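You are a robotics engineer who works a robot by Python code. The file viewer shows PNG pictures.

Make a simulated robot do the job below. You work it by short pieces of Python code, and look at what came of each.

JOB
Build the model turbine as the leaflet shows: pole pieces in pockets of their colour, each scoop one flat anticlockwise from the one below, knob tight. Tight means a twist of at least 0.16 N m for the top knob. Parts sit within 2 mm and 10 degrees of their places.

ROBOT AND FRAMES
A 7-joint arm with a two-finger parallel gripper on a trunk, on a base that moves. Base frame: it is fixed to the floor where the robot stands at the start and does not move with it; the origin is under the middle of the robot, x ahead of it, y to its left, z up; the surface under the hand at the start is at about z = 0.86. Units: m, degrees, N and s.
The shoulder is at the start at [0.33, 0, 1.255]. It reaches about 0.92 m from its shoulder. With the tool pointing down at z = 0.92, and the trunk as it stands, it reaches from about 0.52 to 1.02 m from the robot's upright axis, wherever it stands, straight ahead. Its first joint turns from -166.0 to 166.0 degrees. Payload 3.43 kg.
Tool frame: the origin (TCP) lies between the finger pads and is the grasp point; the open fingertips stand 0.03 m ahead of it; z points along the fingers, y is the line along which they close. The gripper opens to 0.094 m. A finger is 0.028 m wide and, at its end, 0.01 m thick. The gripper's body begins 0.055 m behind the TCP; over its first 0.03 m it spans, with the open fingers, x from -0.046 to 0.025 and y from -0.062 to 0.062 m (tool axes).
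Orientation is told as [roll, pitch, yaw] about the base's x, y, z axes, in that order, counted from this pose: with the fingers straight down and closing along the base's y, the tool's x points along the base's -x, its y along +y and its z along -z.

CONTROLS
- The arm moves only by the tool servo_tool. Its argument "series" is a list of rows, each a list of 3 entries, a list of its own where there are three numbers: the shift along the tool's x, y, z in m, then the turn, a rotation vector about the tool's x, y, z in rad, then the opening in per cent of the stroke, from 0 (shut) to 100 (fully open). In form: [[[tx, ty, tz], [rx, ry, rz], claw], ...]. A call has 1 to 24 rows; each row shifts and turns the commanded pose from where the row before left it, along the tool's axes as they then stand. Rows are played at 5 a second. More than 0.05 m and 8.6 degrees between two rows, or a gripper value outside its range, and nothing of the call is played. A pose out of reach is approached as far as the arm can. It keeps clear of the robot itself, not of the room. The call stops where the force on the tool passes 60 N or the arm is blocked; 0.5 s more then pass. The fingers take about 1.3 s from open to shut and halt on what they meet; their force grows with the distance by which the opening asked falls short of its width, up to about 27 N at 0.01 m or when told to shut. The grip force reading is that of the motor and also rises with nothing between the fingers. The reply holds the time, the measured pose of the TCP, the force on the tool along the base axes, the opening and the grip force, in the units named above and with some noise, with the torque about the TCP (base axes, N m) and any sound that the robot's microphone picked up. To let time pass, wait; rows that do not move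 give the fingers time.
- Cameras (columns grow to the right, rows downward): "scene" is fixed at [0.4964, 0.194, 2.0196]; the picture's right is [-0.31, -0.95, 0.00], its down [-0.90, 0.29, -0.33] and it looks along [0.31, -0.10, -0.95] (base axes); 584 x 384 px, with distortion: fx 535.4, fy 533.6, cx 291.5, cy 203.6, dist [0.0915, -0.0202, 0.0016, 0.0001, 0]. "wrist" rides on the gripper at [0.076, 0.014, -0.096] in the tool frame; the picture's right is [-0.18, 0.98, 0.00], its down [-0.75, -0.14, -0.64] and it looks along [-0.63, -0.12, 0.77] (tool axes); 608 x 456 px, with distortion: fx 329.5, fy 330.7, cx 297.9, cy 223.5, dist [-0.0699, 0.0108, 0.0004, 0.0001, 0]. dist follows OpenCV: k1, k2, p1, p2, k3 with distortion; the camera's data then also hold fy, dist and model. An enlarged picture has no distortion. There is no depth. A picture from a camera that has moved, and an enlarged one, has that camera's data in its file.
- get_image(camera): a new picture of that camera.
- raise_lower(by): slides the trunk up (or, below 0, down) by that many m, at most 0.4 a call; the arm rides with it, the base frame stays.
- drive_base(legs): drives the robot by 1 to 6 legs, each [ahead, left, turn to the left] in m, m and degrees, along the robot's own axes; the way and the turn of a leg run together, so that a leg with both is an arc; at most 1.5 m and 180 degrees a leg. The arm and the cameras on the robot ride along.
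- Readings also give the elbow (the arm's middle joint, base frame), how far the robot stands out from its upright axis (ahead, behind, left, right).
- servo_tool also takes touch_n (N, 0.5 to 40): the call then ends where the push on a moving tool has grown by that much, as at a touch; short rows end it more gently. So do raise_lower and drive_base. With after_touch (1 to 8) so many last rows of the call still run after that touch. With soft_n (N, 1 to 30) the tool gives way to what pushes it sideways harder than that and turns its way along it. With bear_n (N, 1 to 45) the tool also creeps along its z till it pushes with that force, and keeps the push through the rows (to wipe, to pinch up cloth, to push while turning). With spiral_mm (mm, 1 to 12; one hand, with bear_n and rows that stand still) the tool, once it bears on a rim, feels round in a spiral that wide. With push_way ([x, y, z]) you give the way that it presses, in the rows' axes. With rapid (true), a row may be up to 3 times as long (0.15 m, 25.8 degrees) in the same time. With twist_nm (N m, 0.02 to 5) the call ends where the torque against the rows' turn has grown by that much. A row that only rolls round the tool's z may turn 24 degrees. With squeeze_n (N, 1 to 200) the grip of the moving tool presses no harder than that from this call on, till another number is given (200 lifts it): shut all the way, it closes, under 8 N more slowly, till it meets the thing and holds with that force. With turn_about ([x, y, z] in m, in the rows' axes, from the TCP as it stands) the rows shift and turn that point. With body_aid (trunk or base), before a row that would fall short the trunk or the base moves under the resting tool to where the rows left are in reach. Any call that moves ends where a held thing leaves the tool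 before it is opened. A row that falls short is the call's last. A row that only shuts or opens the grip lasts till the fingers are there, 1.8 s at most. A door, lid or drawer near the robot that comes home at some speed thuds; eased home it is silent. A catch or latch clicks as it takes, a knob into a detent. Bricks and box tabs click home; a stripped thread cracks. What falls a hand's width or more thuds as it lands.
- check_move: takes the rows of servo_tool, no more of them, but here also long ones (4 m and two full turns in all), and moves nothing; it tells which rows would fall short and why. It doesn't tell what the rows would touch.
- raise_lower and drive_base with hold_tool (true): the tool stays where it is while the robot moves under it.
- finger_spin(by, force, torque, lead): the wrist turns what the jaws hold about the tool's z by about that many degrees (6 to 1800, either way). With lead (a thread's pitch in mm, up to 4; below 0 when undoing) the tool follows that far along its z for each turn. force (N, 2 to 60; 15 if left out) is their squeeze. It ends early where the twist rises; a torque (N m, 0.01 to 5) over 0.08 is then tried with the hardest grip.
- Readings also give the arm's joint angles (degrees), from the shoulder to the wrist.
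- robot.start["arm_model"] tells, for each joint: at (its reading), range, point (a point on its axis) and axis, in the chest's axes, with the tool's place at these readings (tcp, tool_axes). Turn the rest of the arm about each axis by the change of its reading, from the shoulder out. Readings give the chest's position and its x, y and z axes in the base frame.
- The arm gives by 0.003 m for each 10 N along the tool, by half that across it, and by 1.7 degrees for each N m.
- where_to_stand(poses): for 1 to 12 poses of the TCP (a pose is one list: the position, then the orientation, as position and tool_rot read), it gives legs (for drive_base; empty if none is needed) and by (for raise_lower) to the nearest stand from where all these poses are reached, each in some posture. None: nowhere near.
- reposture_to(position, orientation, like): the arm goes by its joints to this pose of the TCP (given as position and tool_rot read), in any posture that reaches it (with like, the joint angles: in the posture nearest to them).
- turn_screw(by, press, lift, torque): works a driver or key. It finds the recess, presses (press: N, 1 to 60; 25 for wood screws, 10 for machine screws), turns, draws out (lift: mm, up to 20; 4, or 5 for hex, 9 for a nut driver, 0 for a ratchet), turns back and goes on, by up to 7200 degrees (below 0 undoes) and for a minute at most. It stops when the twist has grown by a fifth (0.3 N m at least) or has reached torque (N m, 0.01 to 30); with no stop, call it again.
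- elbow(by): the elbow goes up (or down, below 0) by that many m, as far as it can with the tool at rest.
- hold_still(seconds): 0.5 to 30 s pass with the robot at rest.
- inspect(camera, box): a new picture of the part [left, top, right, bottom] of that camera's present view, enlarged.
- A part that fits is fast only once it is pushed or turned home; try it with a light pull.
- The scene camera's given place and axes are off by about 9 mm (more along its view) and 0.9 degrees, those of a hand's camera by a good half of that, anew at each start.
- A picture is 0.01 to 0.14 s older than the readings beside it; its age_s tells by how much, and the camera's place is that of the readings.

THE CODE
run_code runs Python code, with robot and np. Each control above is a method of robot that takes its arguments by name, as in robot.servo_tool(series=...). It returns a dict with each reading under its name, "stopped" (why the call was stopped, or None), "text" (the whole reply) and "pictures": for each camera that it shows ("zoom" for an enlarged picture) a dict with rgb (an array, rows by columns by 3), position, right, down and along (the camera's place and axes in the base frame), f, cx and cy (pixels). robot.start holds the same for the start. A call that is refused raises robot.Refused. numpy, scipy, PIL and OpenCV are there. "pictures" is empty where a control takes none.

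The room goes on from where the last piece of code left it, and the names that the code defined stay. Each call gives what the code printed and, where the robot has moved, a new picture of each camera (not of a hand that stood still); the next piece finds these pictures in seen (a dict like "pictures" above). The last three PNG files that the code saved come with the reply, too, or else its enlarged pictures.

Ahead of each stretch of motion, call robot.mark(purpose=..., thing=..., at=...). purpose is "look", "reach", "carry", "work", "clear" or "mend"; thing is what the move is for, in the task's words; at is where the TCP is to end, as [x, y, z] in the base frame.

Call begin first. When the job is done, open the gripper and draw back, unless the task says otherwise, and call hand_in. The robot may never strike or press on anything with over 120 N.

Request:
begin()

```text
The code runs in /workdir/runs/start0.
t: 0.0
position: [0.619, -0.215, 1.2489]
tool_rot: [-0.1, 0.0, 0.0]
force: [-0.6, -0.1, 0.9]
ft_torque: [-0.01, 0.01, 0.03]
width: 0.0938
finger_force: 0.0
joint angles: [-16.0, 94.8, 60.9, 110.3, -105.8, -115.2, -99.1]
elbow: [0.6929, 0.0689, 1.3045]
trunk travel left (down, up): [-0.45, 0.16]
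robot x, y, heading: [-0.0019, 0.0003, 0.1]
stands out: [0.771, 0.45, 0.29, 0.29]
chest position: [0.3303, 0.0006, 1.2547]
chest axes: [[1.0, 0.0, -0.0002], [0.0, 1.0, 0.0], [0.0002, 0.0, 1.0]]
at 0 s; pictures: scene, wrist
```

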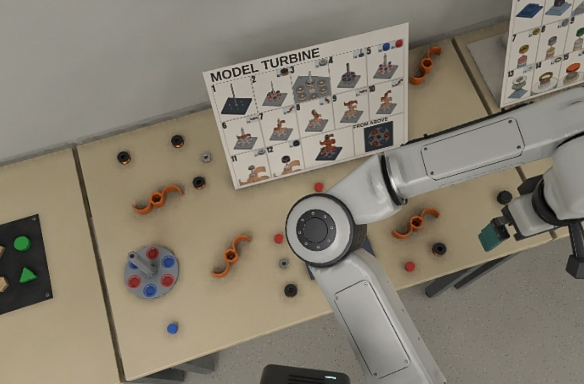

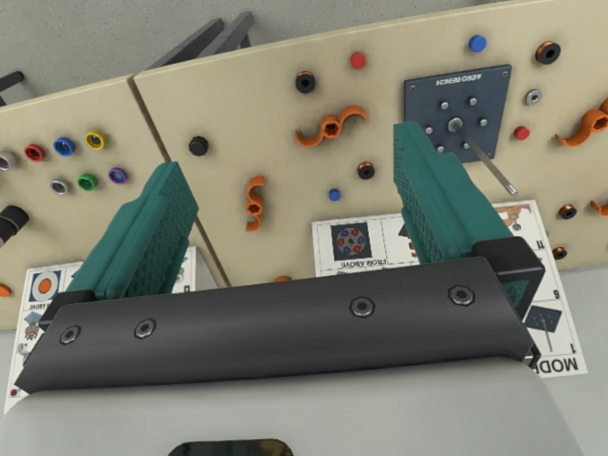

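```python
from PIL import Image
import cv2
def save(p,name):
    Image.fromarray(p['rgb']).save(name)
r=robot.inspect(camera='scene',box=[195,15,420,195])
p=r['pictures']['zoom']; print(p['rgb'].shape, {k:v for k,v in p.items() if k!='rgb'})
print(r['text'])
print(robot.start.keys())
print(robot.start['arm_model'])
print({k:v for k,v in robot.start['pictures']['scene'].items() if k!='rgb'})
print({k:v for k,v in robot.start['pictures']['wrist'].items() if k!='rgb'})
```

```text
(385, 584, 3) {'position': array([0.4964, 0.194 , 2.0196]), 'right': array([-0.3084, -0.9513,  0.    ]), 'down': array([-0.8993,  0.2916, -0.3259]), 'along': array([ 0.31  , -0.1005, -0.9454]), 'f': 1152.7, 'cx': 257.8, 'cy': 403.5, 'age_s': 0.082}
2.15 times; it has an f, cx and cy of its own
dict_keys(['stopped', 'text', 't', 'position', 'tool_rot', 'force', 'ft_torque', 'width', 'finger_force', 'joint angles', 'elbow', 'trunk travel left (down, up)', 'robot x, y, heading', 'stands out', 'chest position', 'chest axes', 'pictures', 'arm_model'])
{'at': [-15.99, 94.83, 60.91, 110.26, -105.84, -115.17, -99.09], 'range': [[-164.0, 164.0], [-66.0, 124.0], [-147.0, 147.0], [2.0, 147.0], [-164.0, 164.0], [-115.0, 115.0], [-172.0, 172.0]], 'point': [[-0.0003, 0.0, 0.1003], [-0.0003, 0.0, 0.0003], [0.1063, 0.0306, 0.0097], [0.3627, 0.0699, 0.0498], [0.3839, -0.0256, 0.1038], [0.2882, -0.2153, 0.199], [0.2882, -0.2153, 0.129]], 'axis': [[0.0002, 0.0, -1.0], [0.2756, -0.9613, 0.0001], [0.9578, 0.2746, 0.0845], [0.205, -0.4471, -0.8707], [-0.1429, -0.8937, 0.4253], [-0.9875, 0.1579, 0.0], [0.0, 0.0, -1.0]], 'slides': [False, False, False, False, False, False, False], 'tcp': [0.2882, -0.2153, -0.006], 'tool_axes': [[-1.0, 0.0, 0.0], [0.0, 1.0, 0.0], [0.0, 0.0, -1.0]]}
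{'position': array([0.4964, 0.194 , 2.0196]), 'right': array([-0.3084, -0.9513,  0.    ]), 'down': array([-0.8993,  0.2916, -0.3259]), 'along': array([ 0.31  , -0.1005, -0.9454]), 'f': 535.4, 'cx': 291.5, 'cy': 203.6, 'fy': 533.6, 'dist': array([ 0.0915, -0.0202,  0.0016,  0.0001,  0.    ]), 'model': 'radial', 'age_s': 0.082}
{'position': array([ 0.5418, -0.2005,  1.3442]), 'right': array([1.833e-01, 9.830e-01, 1.000e-04]), 'down': array([ 0.7544, -0.1407,  0.6412]), 'along': array([ 0.6304, -0.1174, -0.7673]), 'f': 329.5, 'cx': 297.9, 'cy': 223.5, 'fy': 330.7, 'dist': array([-0.0699,  0.0108,  0.0004,  0.0001,  0.    ]), 'model': 'radial', 'age_s': 0.026}
at 0 s; pictures: 002_zoom.png
```

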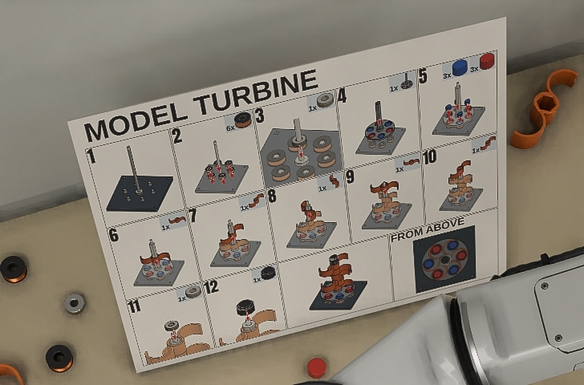

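```python
def zoom(cam,box,name=None,up=2):
    r=robot.inspect(camera=cam,box=[int(b) for b in box])
    p=r['pictures']['zoom']
    if name:
        im=Image.fromarray(p['rgb']); im=im.resize((int(im.width*up),int(im.height*up)),Image.LANCZOS); im.save(name)
    return p
zoom('scene',[205,62,302,126],'a.png')
zoom('scene',[280,48,377,112],'b.png')
zoom('scene',[325,35,422,99],'c.png')
```

```text
at 0 s; pictures: a.png, b.png, c.png
```

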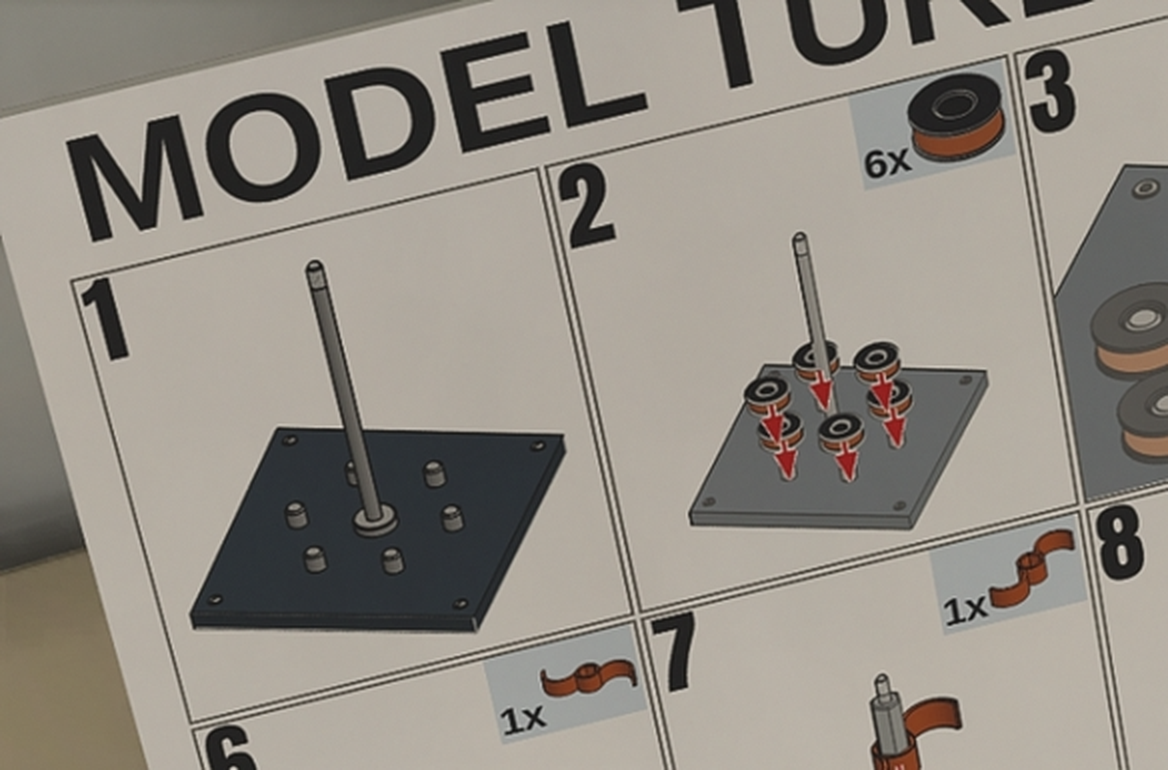

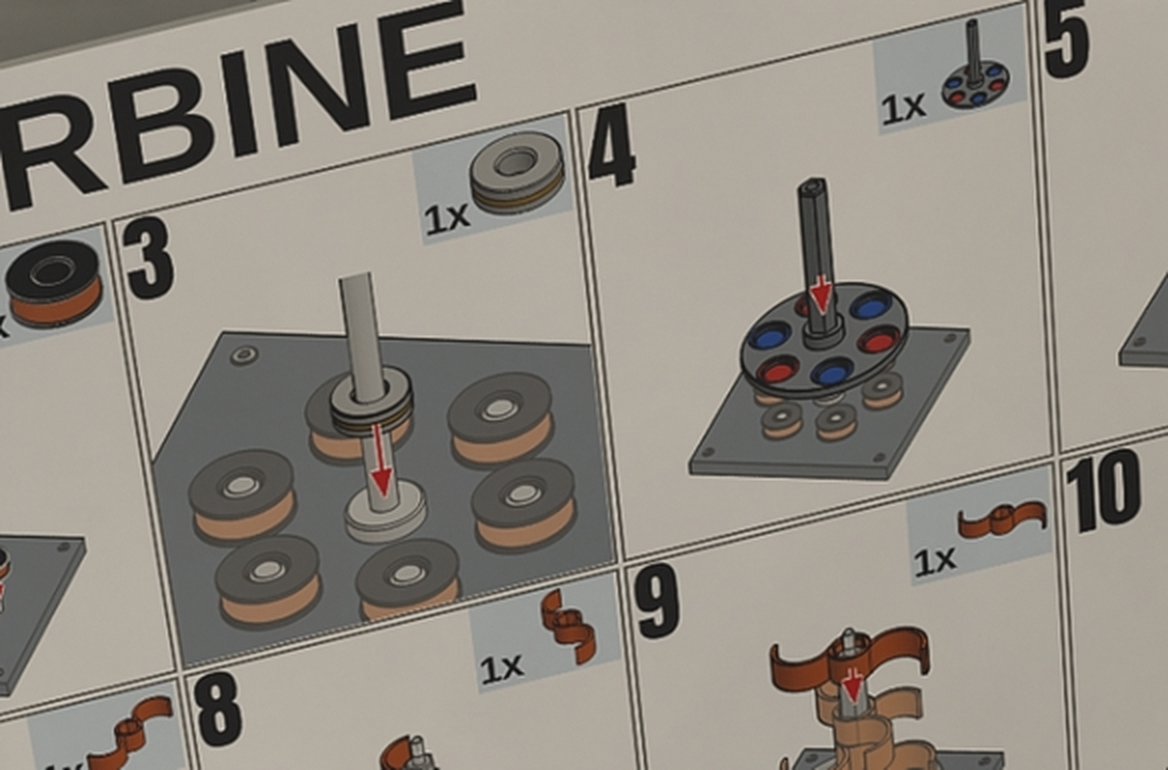

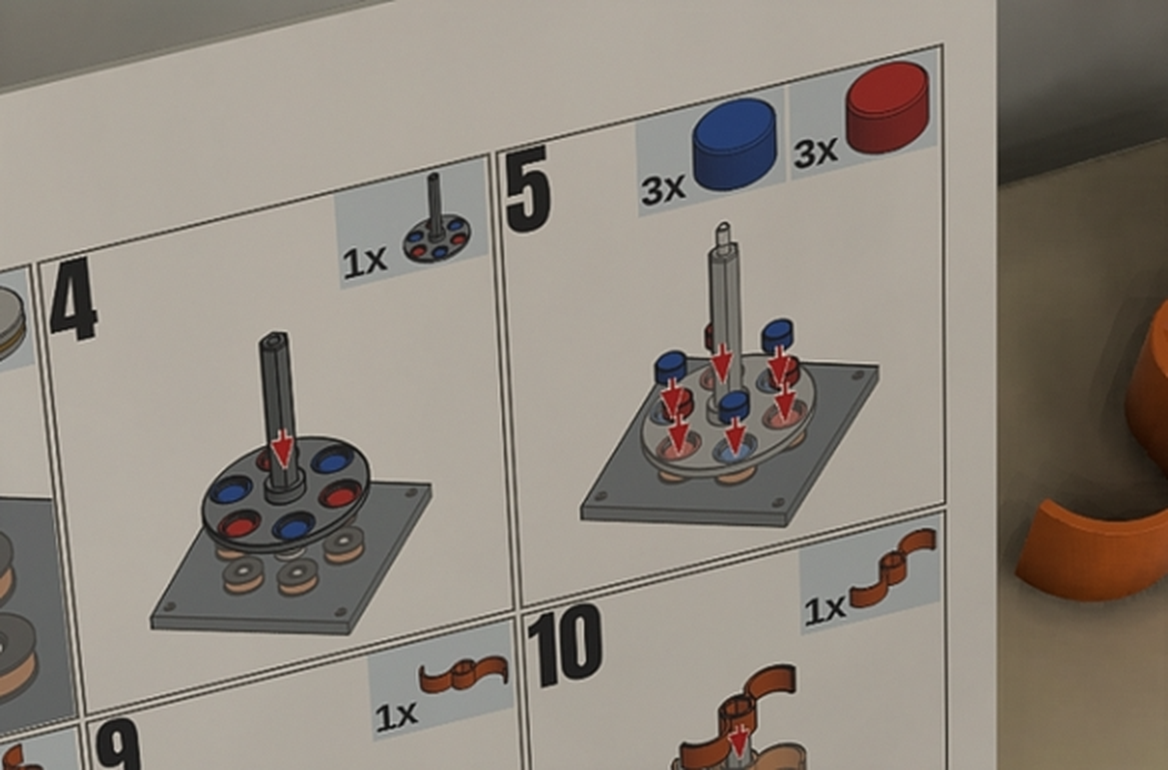

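```python
zoom('scene',[215,100,312,164],'a.png')
zoom('scene',[295,80,402,150],'b.png')
zoom('scene',[220,135,317,199],'c.png')
```

```text
at 0 s; pictures: a.png, b.png, c.png
```

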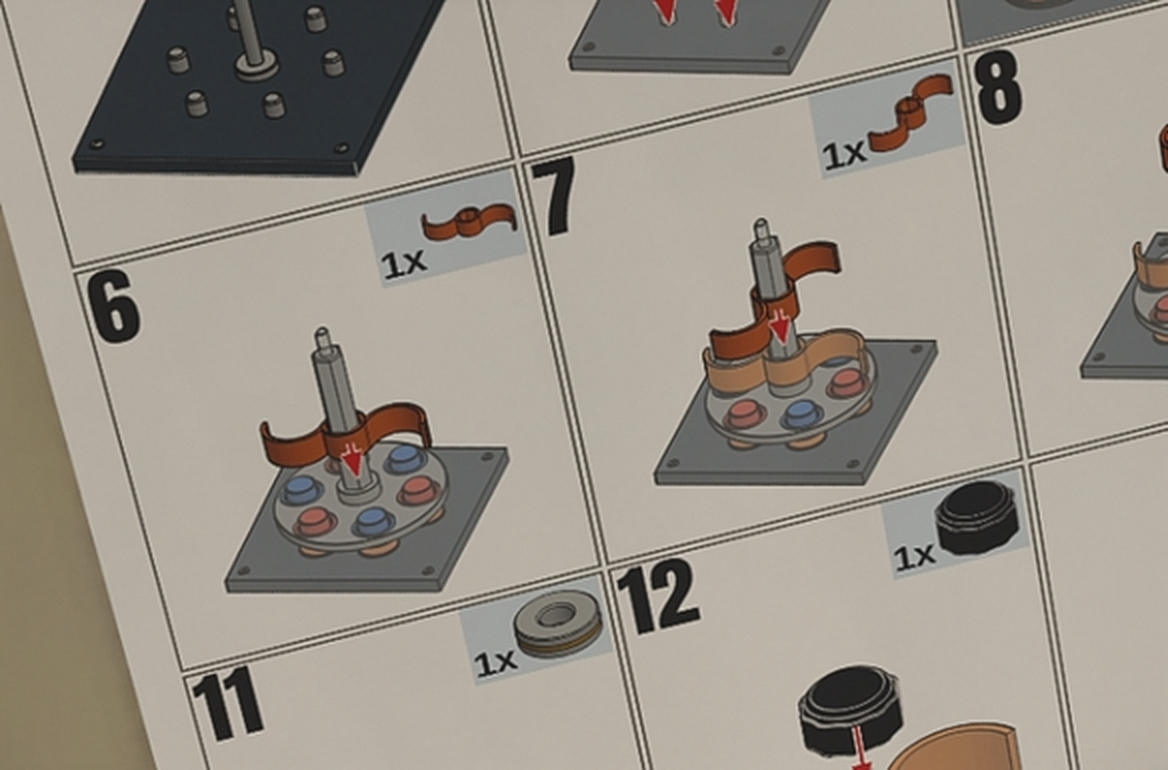

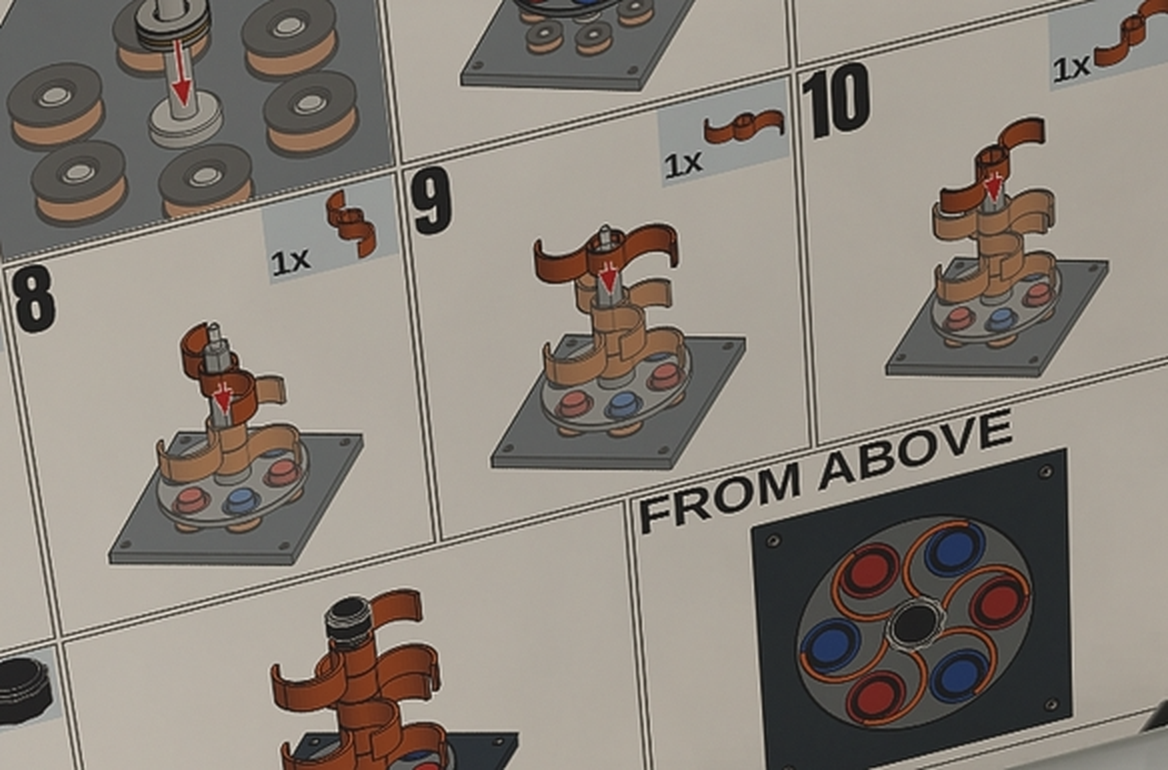

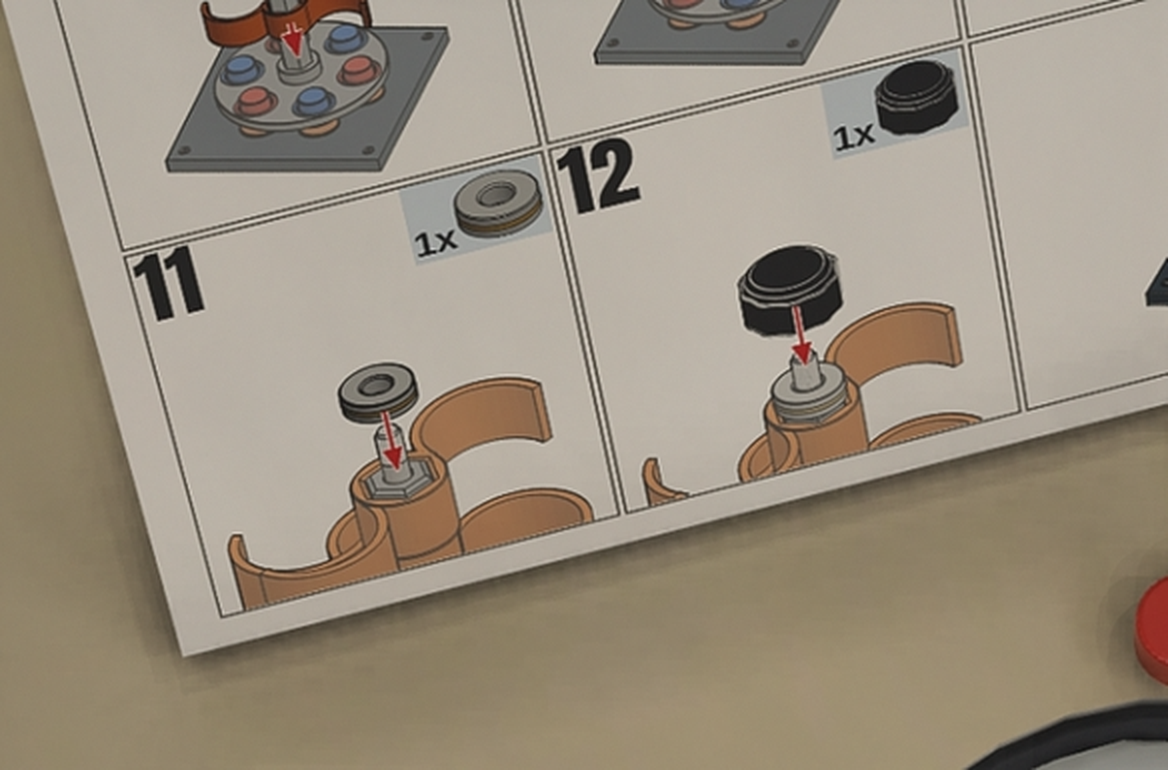

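```python
zoom('scene',[300,112,402,178],'a.png')
zoom('scene',[100,120,250,220],'b.png')
zoom('scene',[110,225,310,345],'c.png')
```

```text
at 0 s; pictures: a.png, b.png, c.png
```

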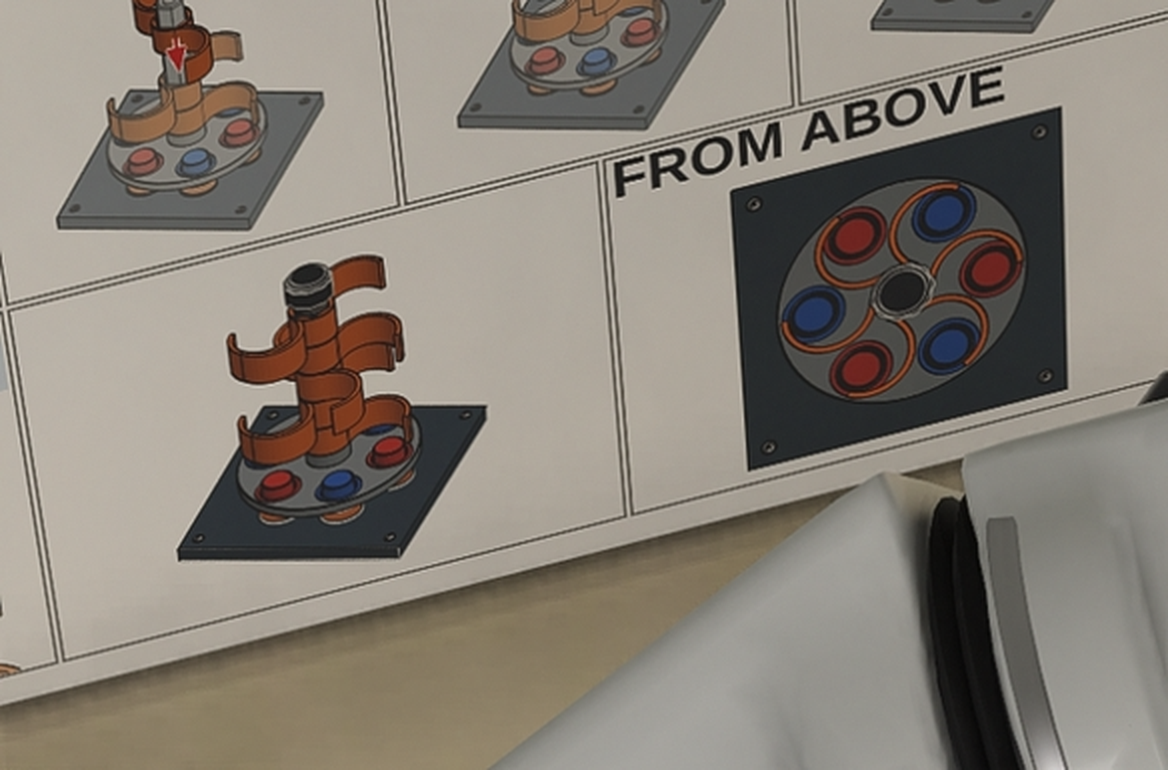

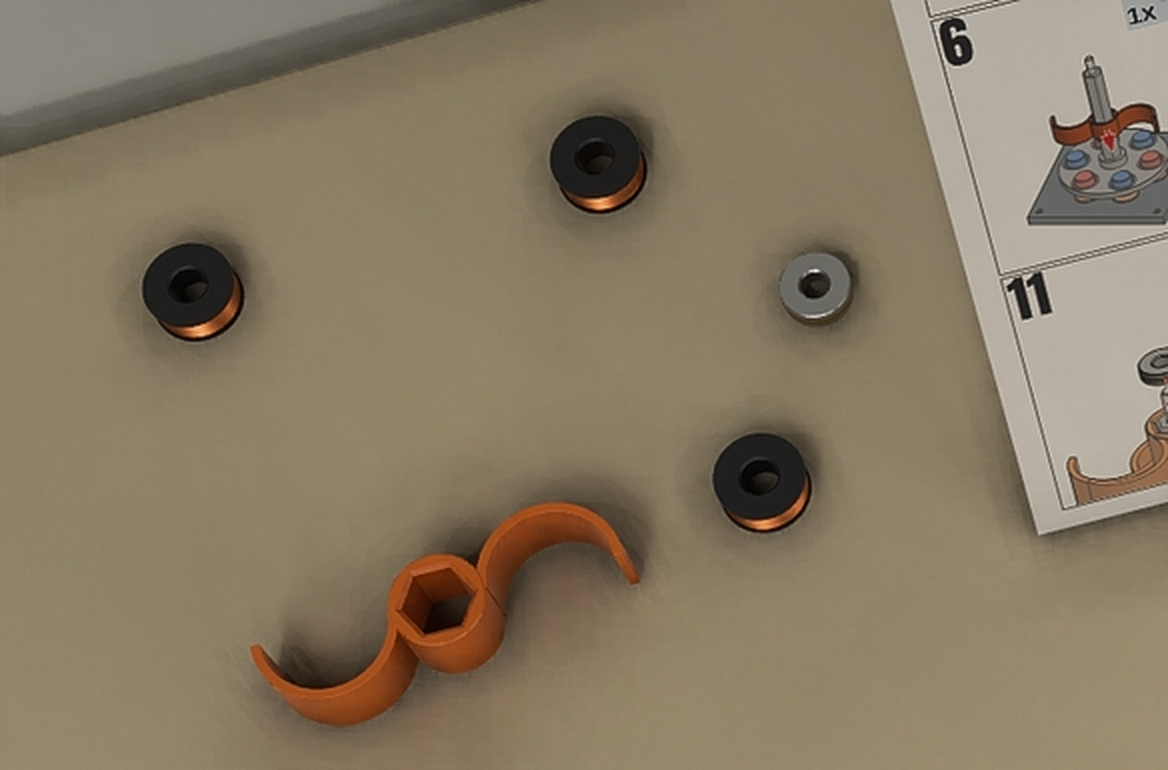

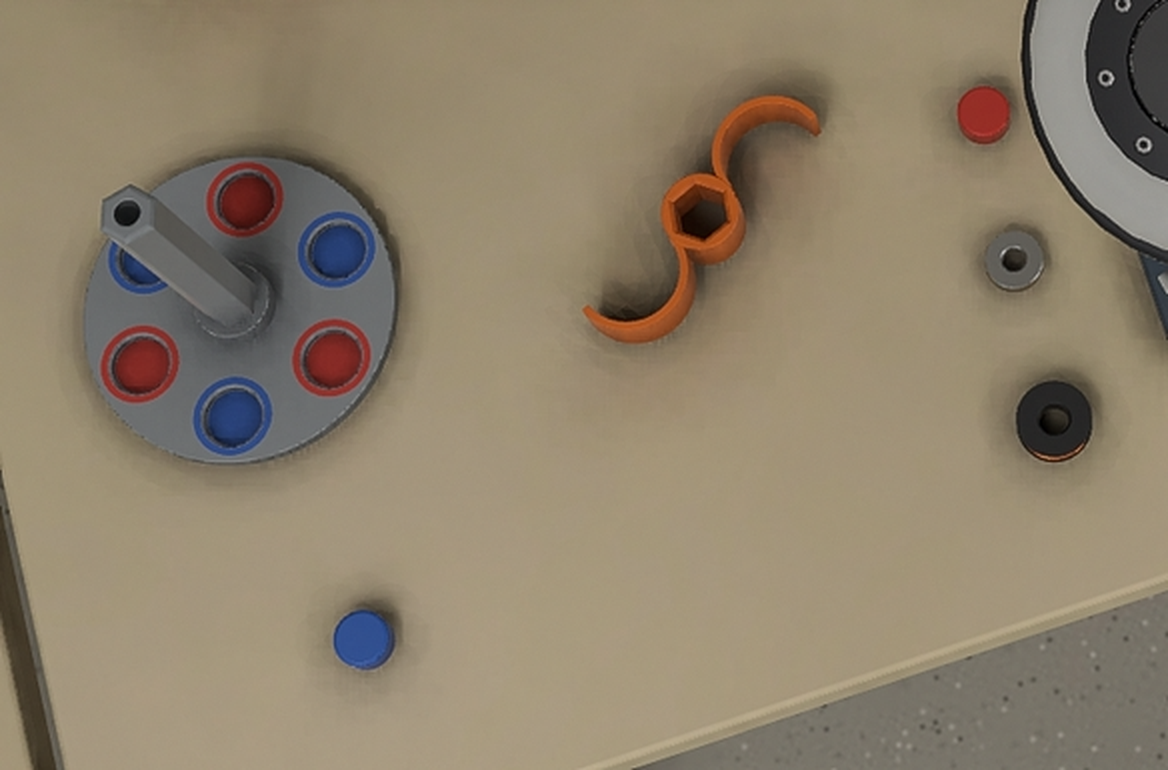

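```python
zoom('wrist',[390,20,608,200],'a.png')
zoom('wrist',[170,40,420,240],'b.png')
zoom('scene',[370,150,550,290],'c.png')
```

```text
at 0 s; pictures: a.png, b.png, c.png
```

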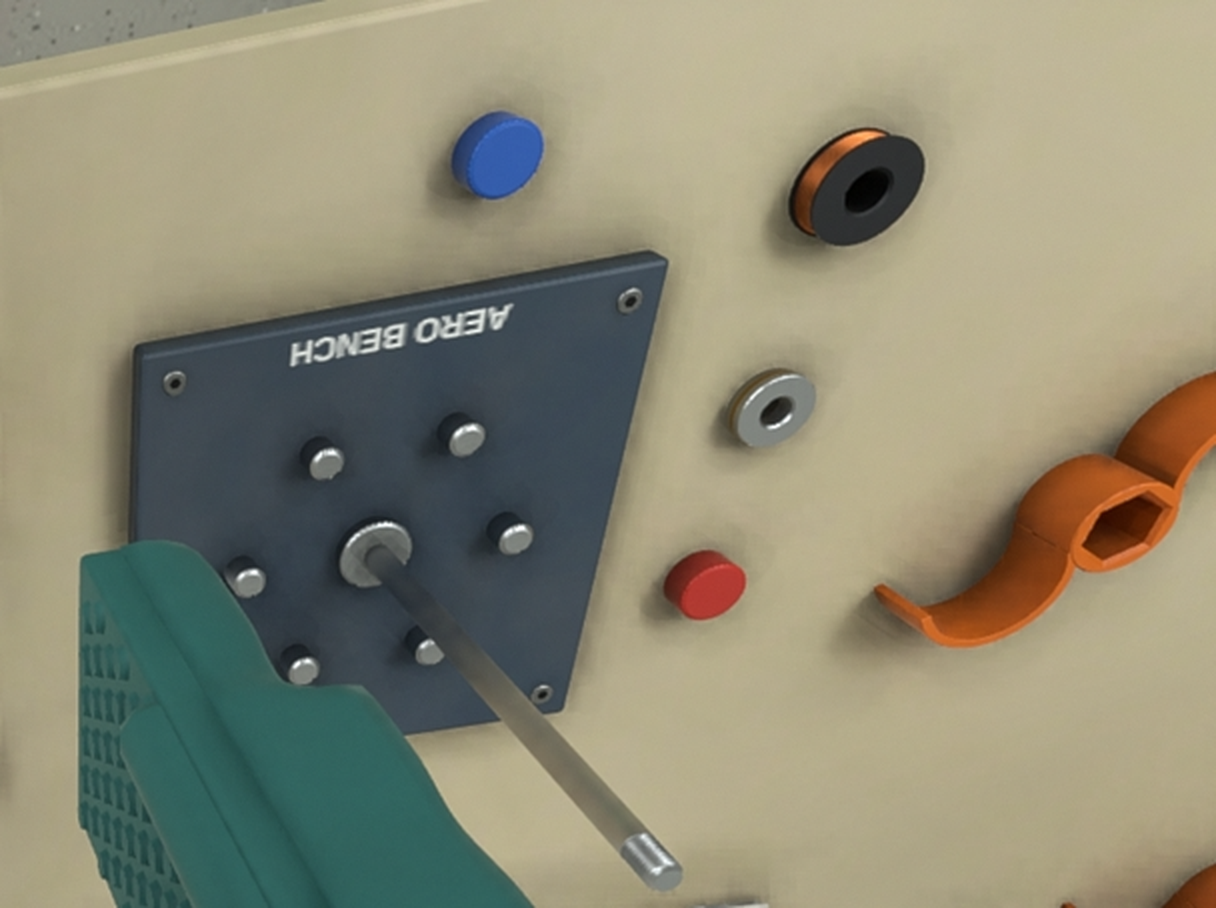

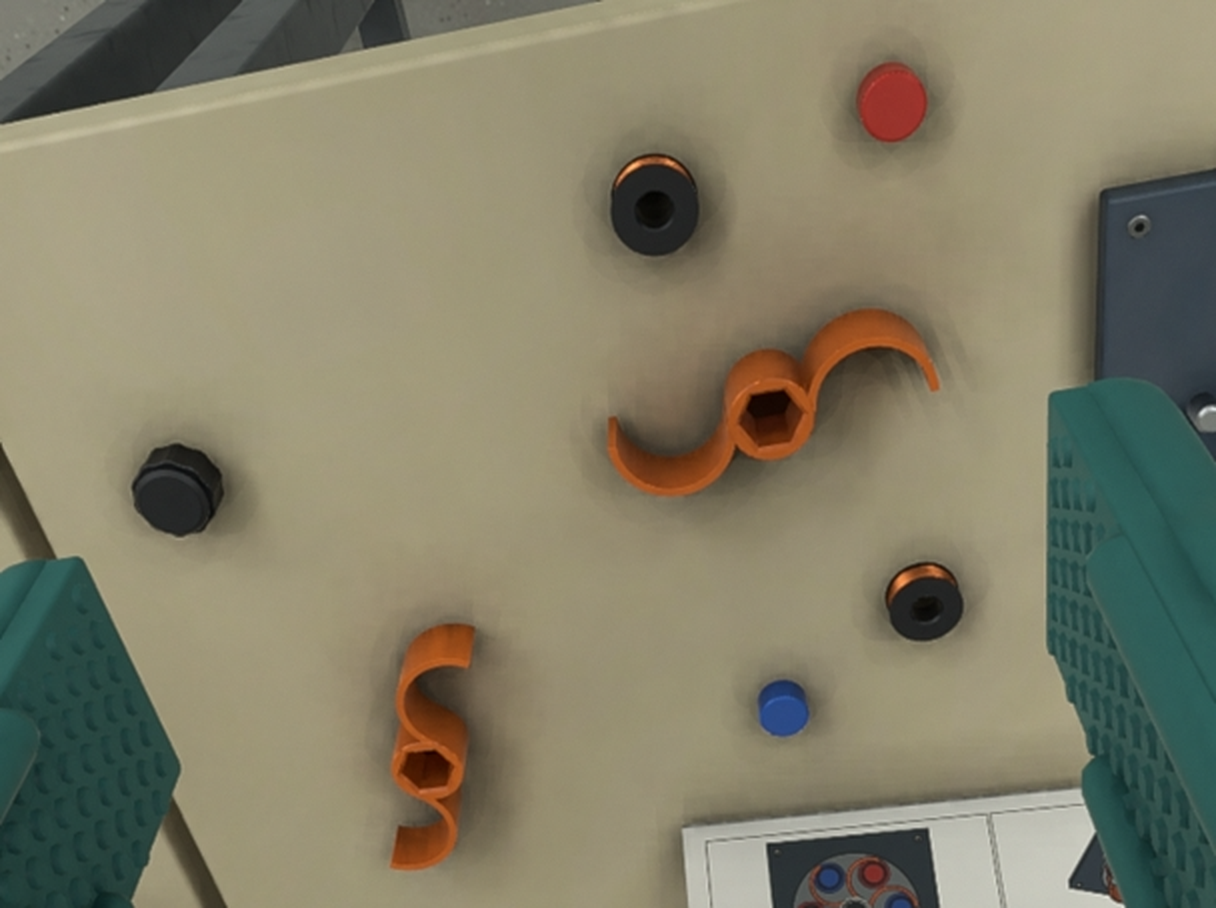

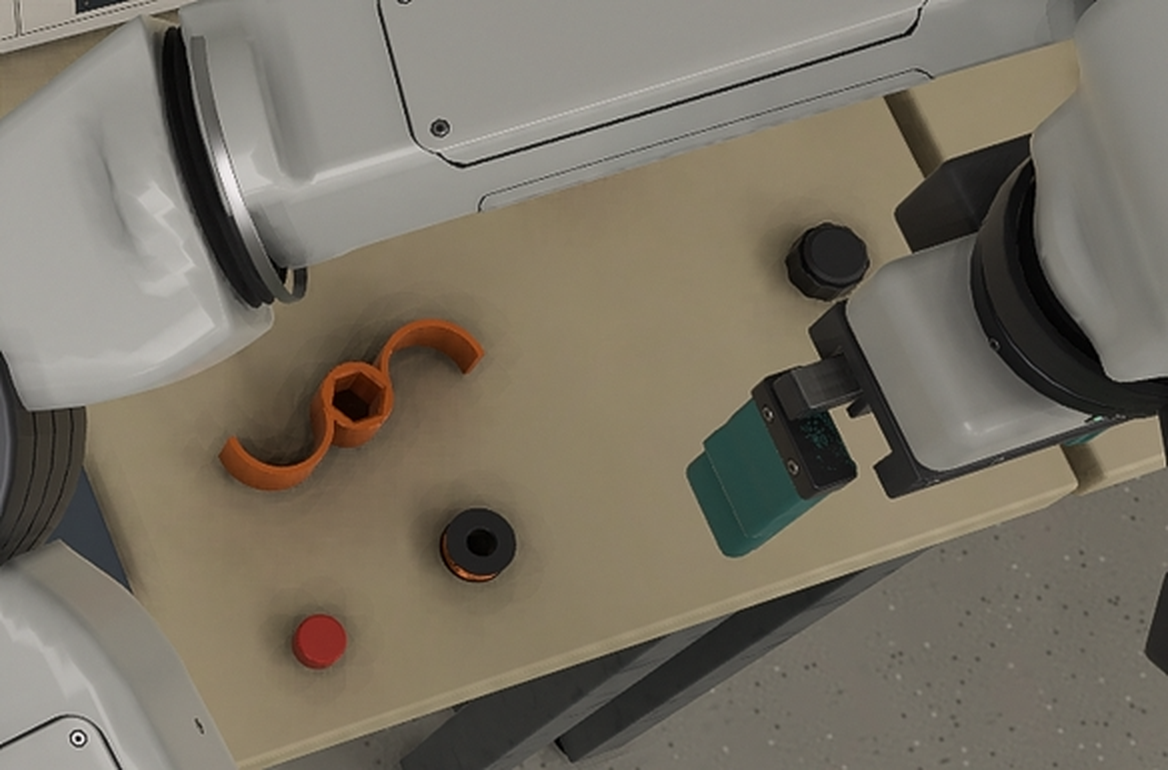

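```python
from scipy.spatial.transform import Rotation as Rot, Slerp
from scipy.optimize import least_squares
np.set_printoptions(precision=4,suppress=True,linewidth=160)
def ray(p,uv):
    uv=np.array(uv,float)
    fy=p.get('fy',p['f'])
    if 'dist' in p:
        K=np.array([[p['f'],0,p['cx']],[0,fy,p['cy']],[0,0,1]])
        xy=cv2.undistortPointsIter(uv.reshape(1,1,2),K,np.array(p['dist']),None,None,(3,50,1e-10)).ravel()
    else:
        xy=np.array([(uv[0]-p['cx'])/p['f'],(uv[1]-p['cy'])/fy])
    d=np.array(p['right'])*xy[0]+np.array(p['down'])*xy[1]+np.array(p['along'])
    return np.array(p['position']),d/np.linalg.norm(d)
def onz(p,uv,z):
    o,d=ray(p,uv); return o+d*(z-o[2])/d[2]
def tri(rays):
    A=np.zeros((3,3));b=np.zeros(3)
    for o,d in rays:
        M=np.eye(3)-np.outer(d,d);A+=M;b+=M@o
    x=np.linalg.solve(A,b)
    return x,[np.linalg.norm((np.eye(3)-np.outer(d,d))@(x-o)) for o,d in rays]
S0=robot.start['pictures']['scene'];W0=robot.start['pictures']['wrist']
pairs={'redR':((409.5,266.5),(358,60.5)),'coilR':((439.5,248),(305,84)),'scoopR':((415.3,221.5),(331.5,128)),'knob':((504.5,195.5),(198,147)),'coilF':((290.5,290),(548.5,54)),'bearF':((283.7,263.3),(534,97.5)),'redL':((278.3,238),(522.5,133.5)),'scoopL':((230,254),(600,123.5))}
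for k,(a,b) in pairs.items():
    print(k,*tri([ray(S0,a),ray(W0,b)]))
for k,a in {'c1':(124,157),'c2':(177.5,140.5),'c3':(198.5,181.5),'bear2':(205.5,157),'sc':(156.5,198),'rotor':(152,272),'blue':(172,327.5),'red':(318.5,187),'scfar':(427,64)}.items():
    print(k,onz(S0,a,0.87))
for k,a in {'shaftbase':(456,125),'blue':(478,44),'blue2':(334.5,195),'coil':(366,171),'sc':(254,210)}.items():
    print(k,onz(W0,a,0.87))
b=onz(W0,(456,125),0.872)
print(tri([(b,np.array([0,0,1.])),ray(W0,(513.5,191))]))
zoom('scene',[470,130,584,300],'a.png')
zoom('scene',[380,20,500,110],'b.png')
```

```text
redR [ 0.6663 -0.1364  0.8445] [np.float64(0.006289851766284778), np.float64(0.006289851766285034)]
coilR [ 0.684  -0.215   0.8499] [np.float64(0.006152194441404213), np.float64(0.006152194441404406)]
scoopR [ 0.7549 -0.1852  0.8596] [np.float64(0.005653667663846804), np.float64(0.005653667663846842)]
knob [ 0.7468 -0.3971  0.8663] [np.float64(0.004297358448905199), np.float64(0.004297358448905116)]
coilF [0.697  0.1319 0.8517] [np.float64(0.007087286966798876), np.float64(0.007087286966799028)]
bearF [0.7589 0.1271 0.8505] [np.float64(0.007855583777061706), np.float64(0.007855583777061576)]
redL [0.8168 0.1207 0.8537] [np.float64(0.007445416621910917), np.float64(0.007445416621911026)]
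scoopL [0.8107 0.2342 0.8686] [np.float64(0.007092430152586856), np.float64(0.007092430152587057)]
c1 [1.1026 0.4061 0.87  ]
c2 [1.1064 0.2786 0.87  ]
c3 [0.9906 0.2584 0.87  ]
bear2 [1.0452 0.2272 0.87  ]
sc [0.9807 0.3587 0.87  ]
rotor [0.8173 0.4066 0.87  ]
blue [0.6897 0.3932 0.87  ]
red [0.8927 0.0004 0.87  ]
scfar [ 1.1183 -0.3591  0.87  ]
shaftbase [0.7834 0.0004 0.87  ]
blue [0.6709 0.0187 0.87  ]
blue2 [ 0.8794 -0.1981  0.87  ]
coil [ 0.8407 -0.141   0.87  ]
sc [ 0.8855 -0.3456  0.87  ]
(array([ 0.7827, -0.0008,  1.0479]), [np.float64(0.00046157077828392024), np.float64(0.00046157077828374546)])
at 0 s; pictures: a.png, b.png
```

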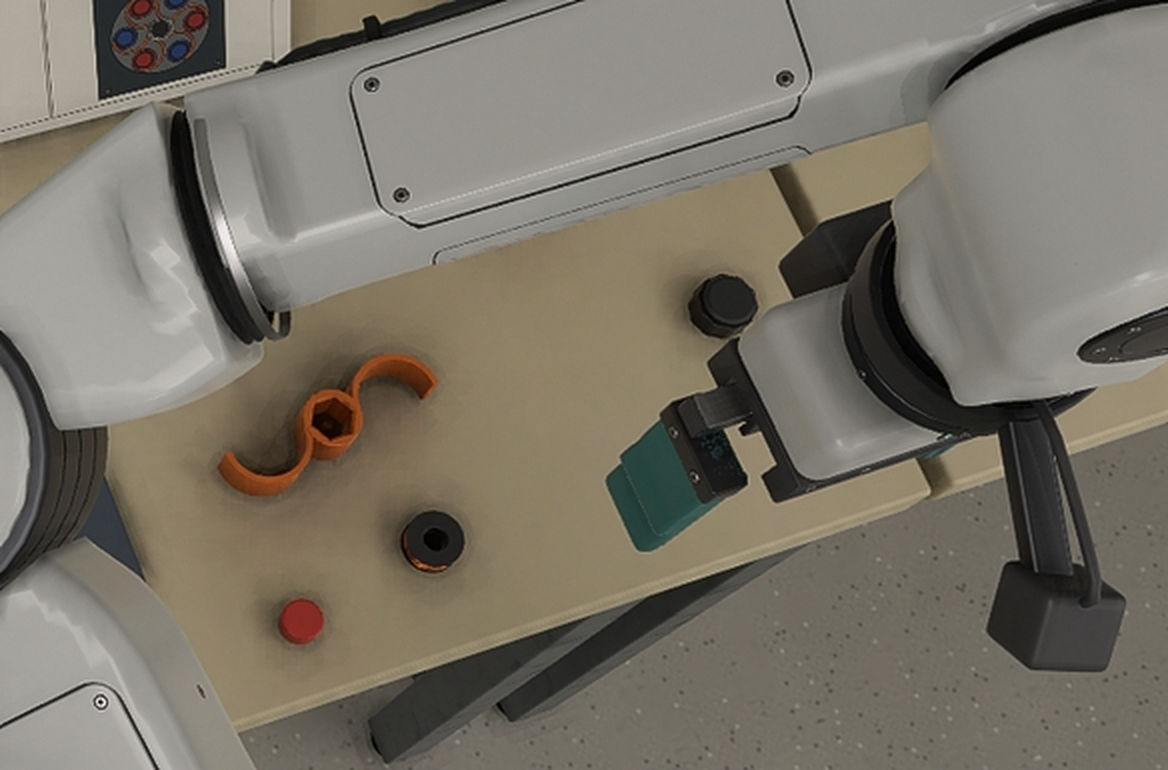

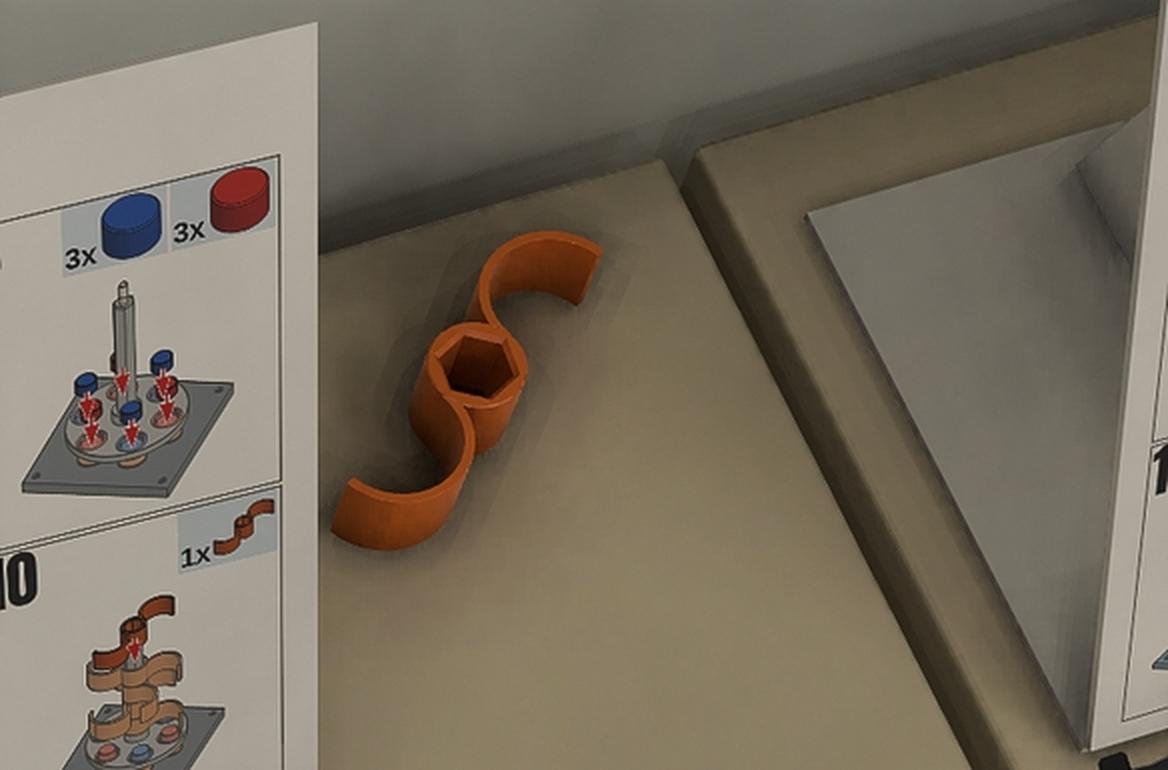

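```python
zoom('wrist',[60,140,260,310],'a.png')
zoom('wrist',[370,100,570,290],'b.png')
zoom('scene',[470,195,560,265],'c.png')
for k,(a,b) in {'BR':((409,143),(312,221)),'BL':((235,189),(535,200)),'TL':((203,71),(586,372))}.items():
    print(k,*tri([ray(S0,a),ray(W0,b)]))
print(onz(S0,(0,177),.86),onz(S0,(75,146),.86),onz(S0,(453,37),.86),onz(S0,(122,381),.86),onz(S0,(536,226),.86))
```

```text
BR [ 0.939  -0.2453  0.8565] [np.float64(0.002708079807995852), np.float64(0.0027080798079957232)]
BL [0.9617 0.1796 0.8528] [np.float64(0.008486908190874174), np.float64(0.008486908190873851)]
TL [1.1161 0.1707 1.1112] [np.float64(0.008819849745858109), np.float64(0.008819849745858206)]
[1.1429 0.6817 0.86  ] [1.1698 0.5092 0.86  ] [ 1.1759 -0.4549  0.86  ] [0.6206 0.514  0.86  ] [ 0.6595 -0.4293  0.86  ]
at 0 s; pictures: a.png, b.png, c.png
```

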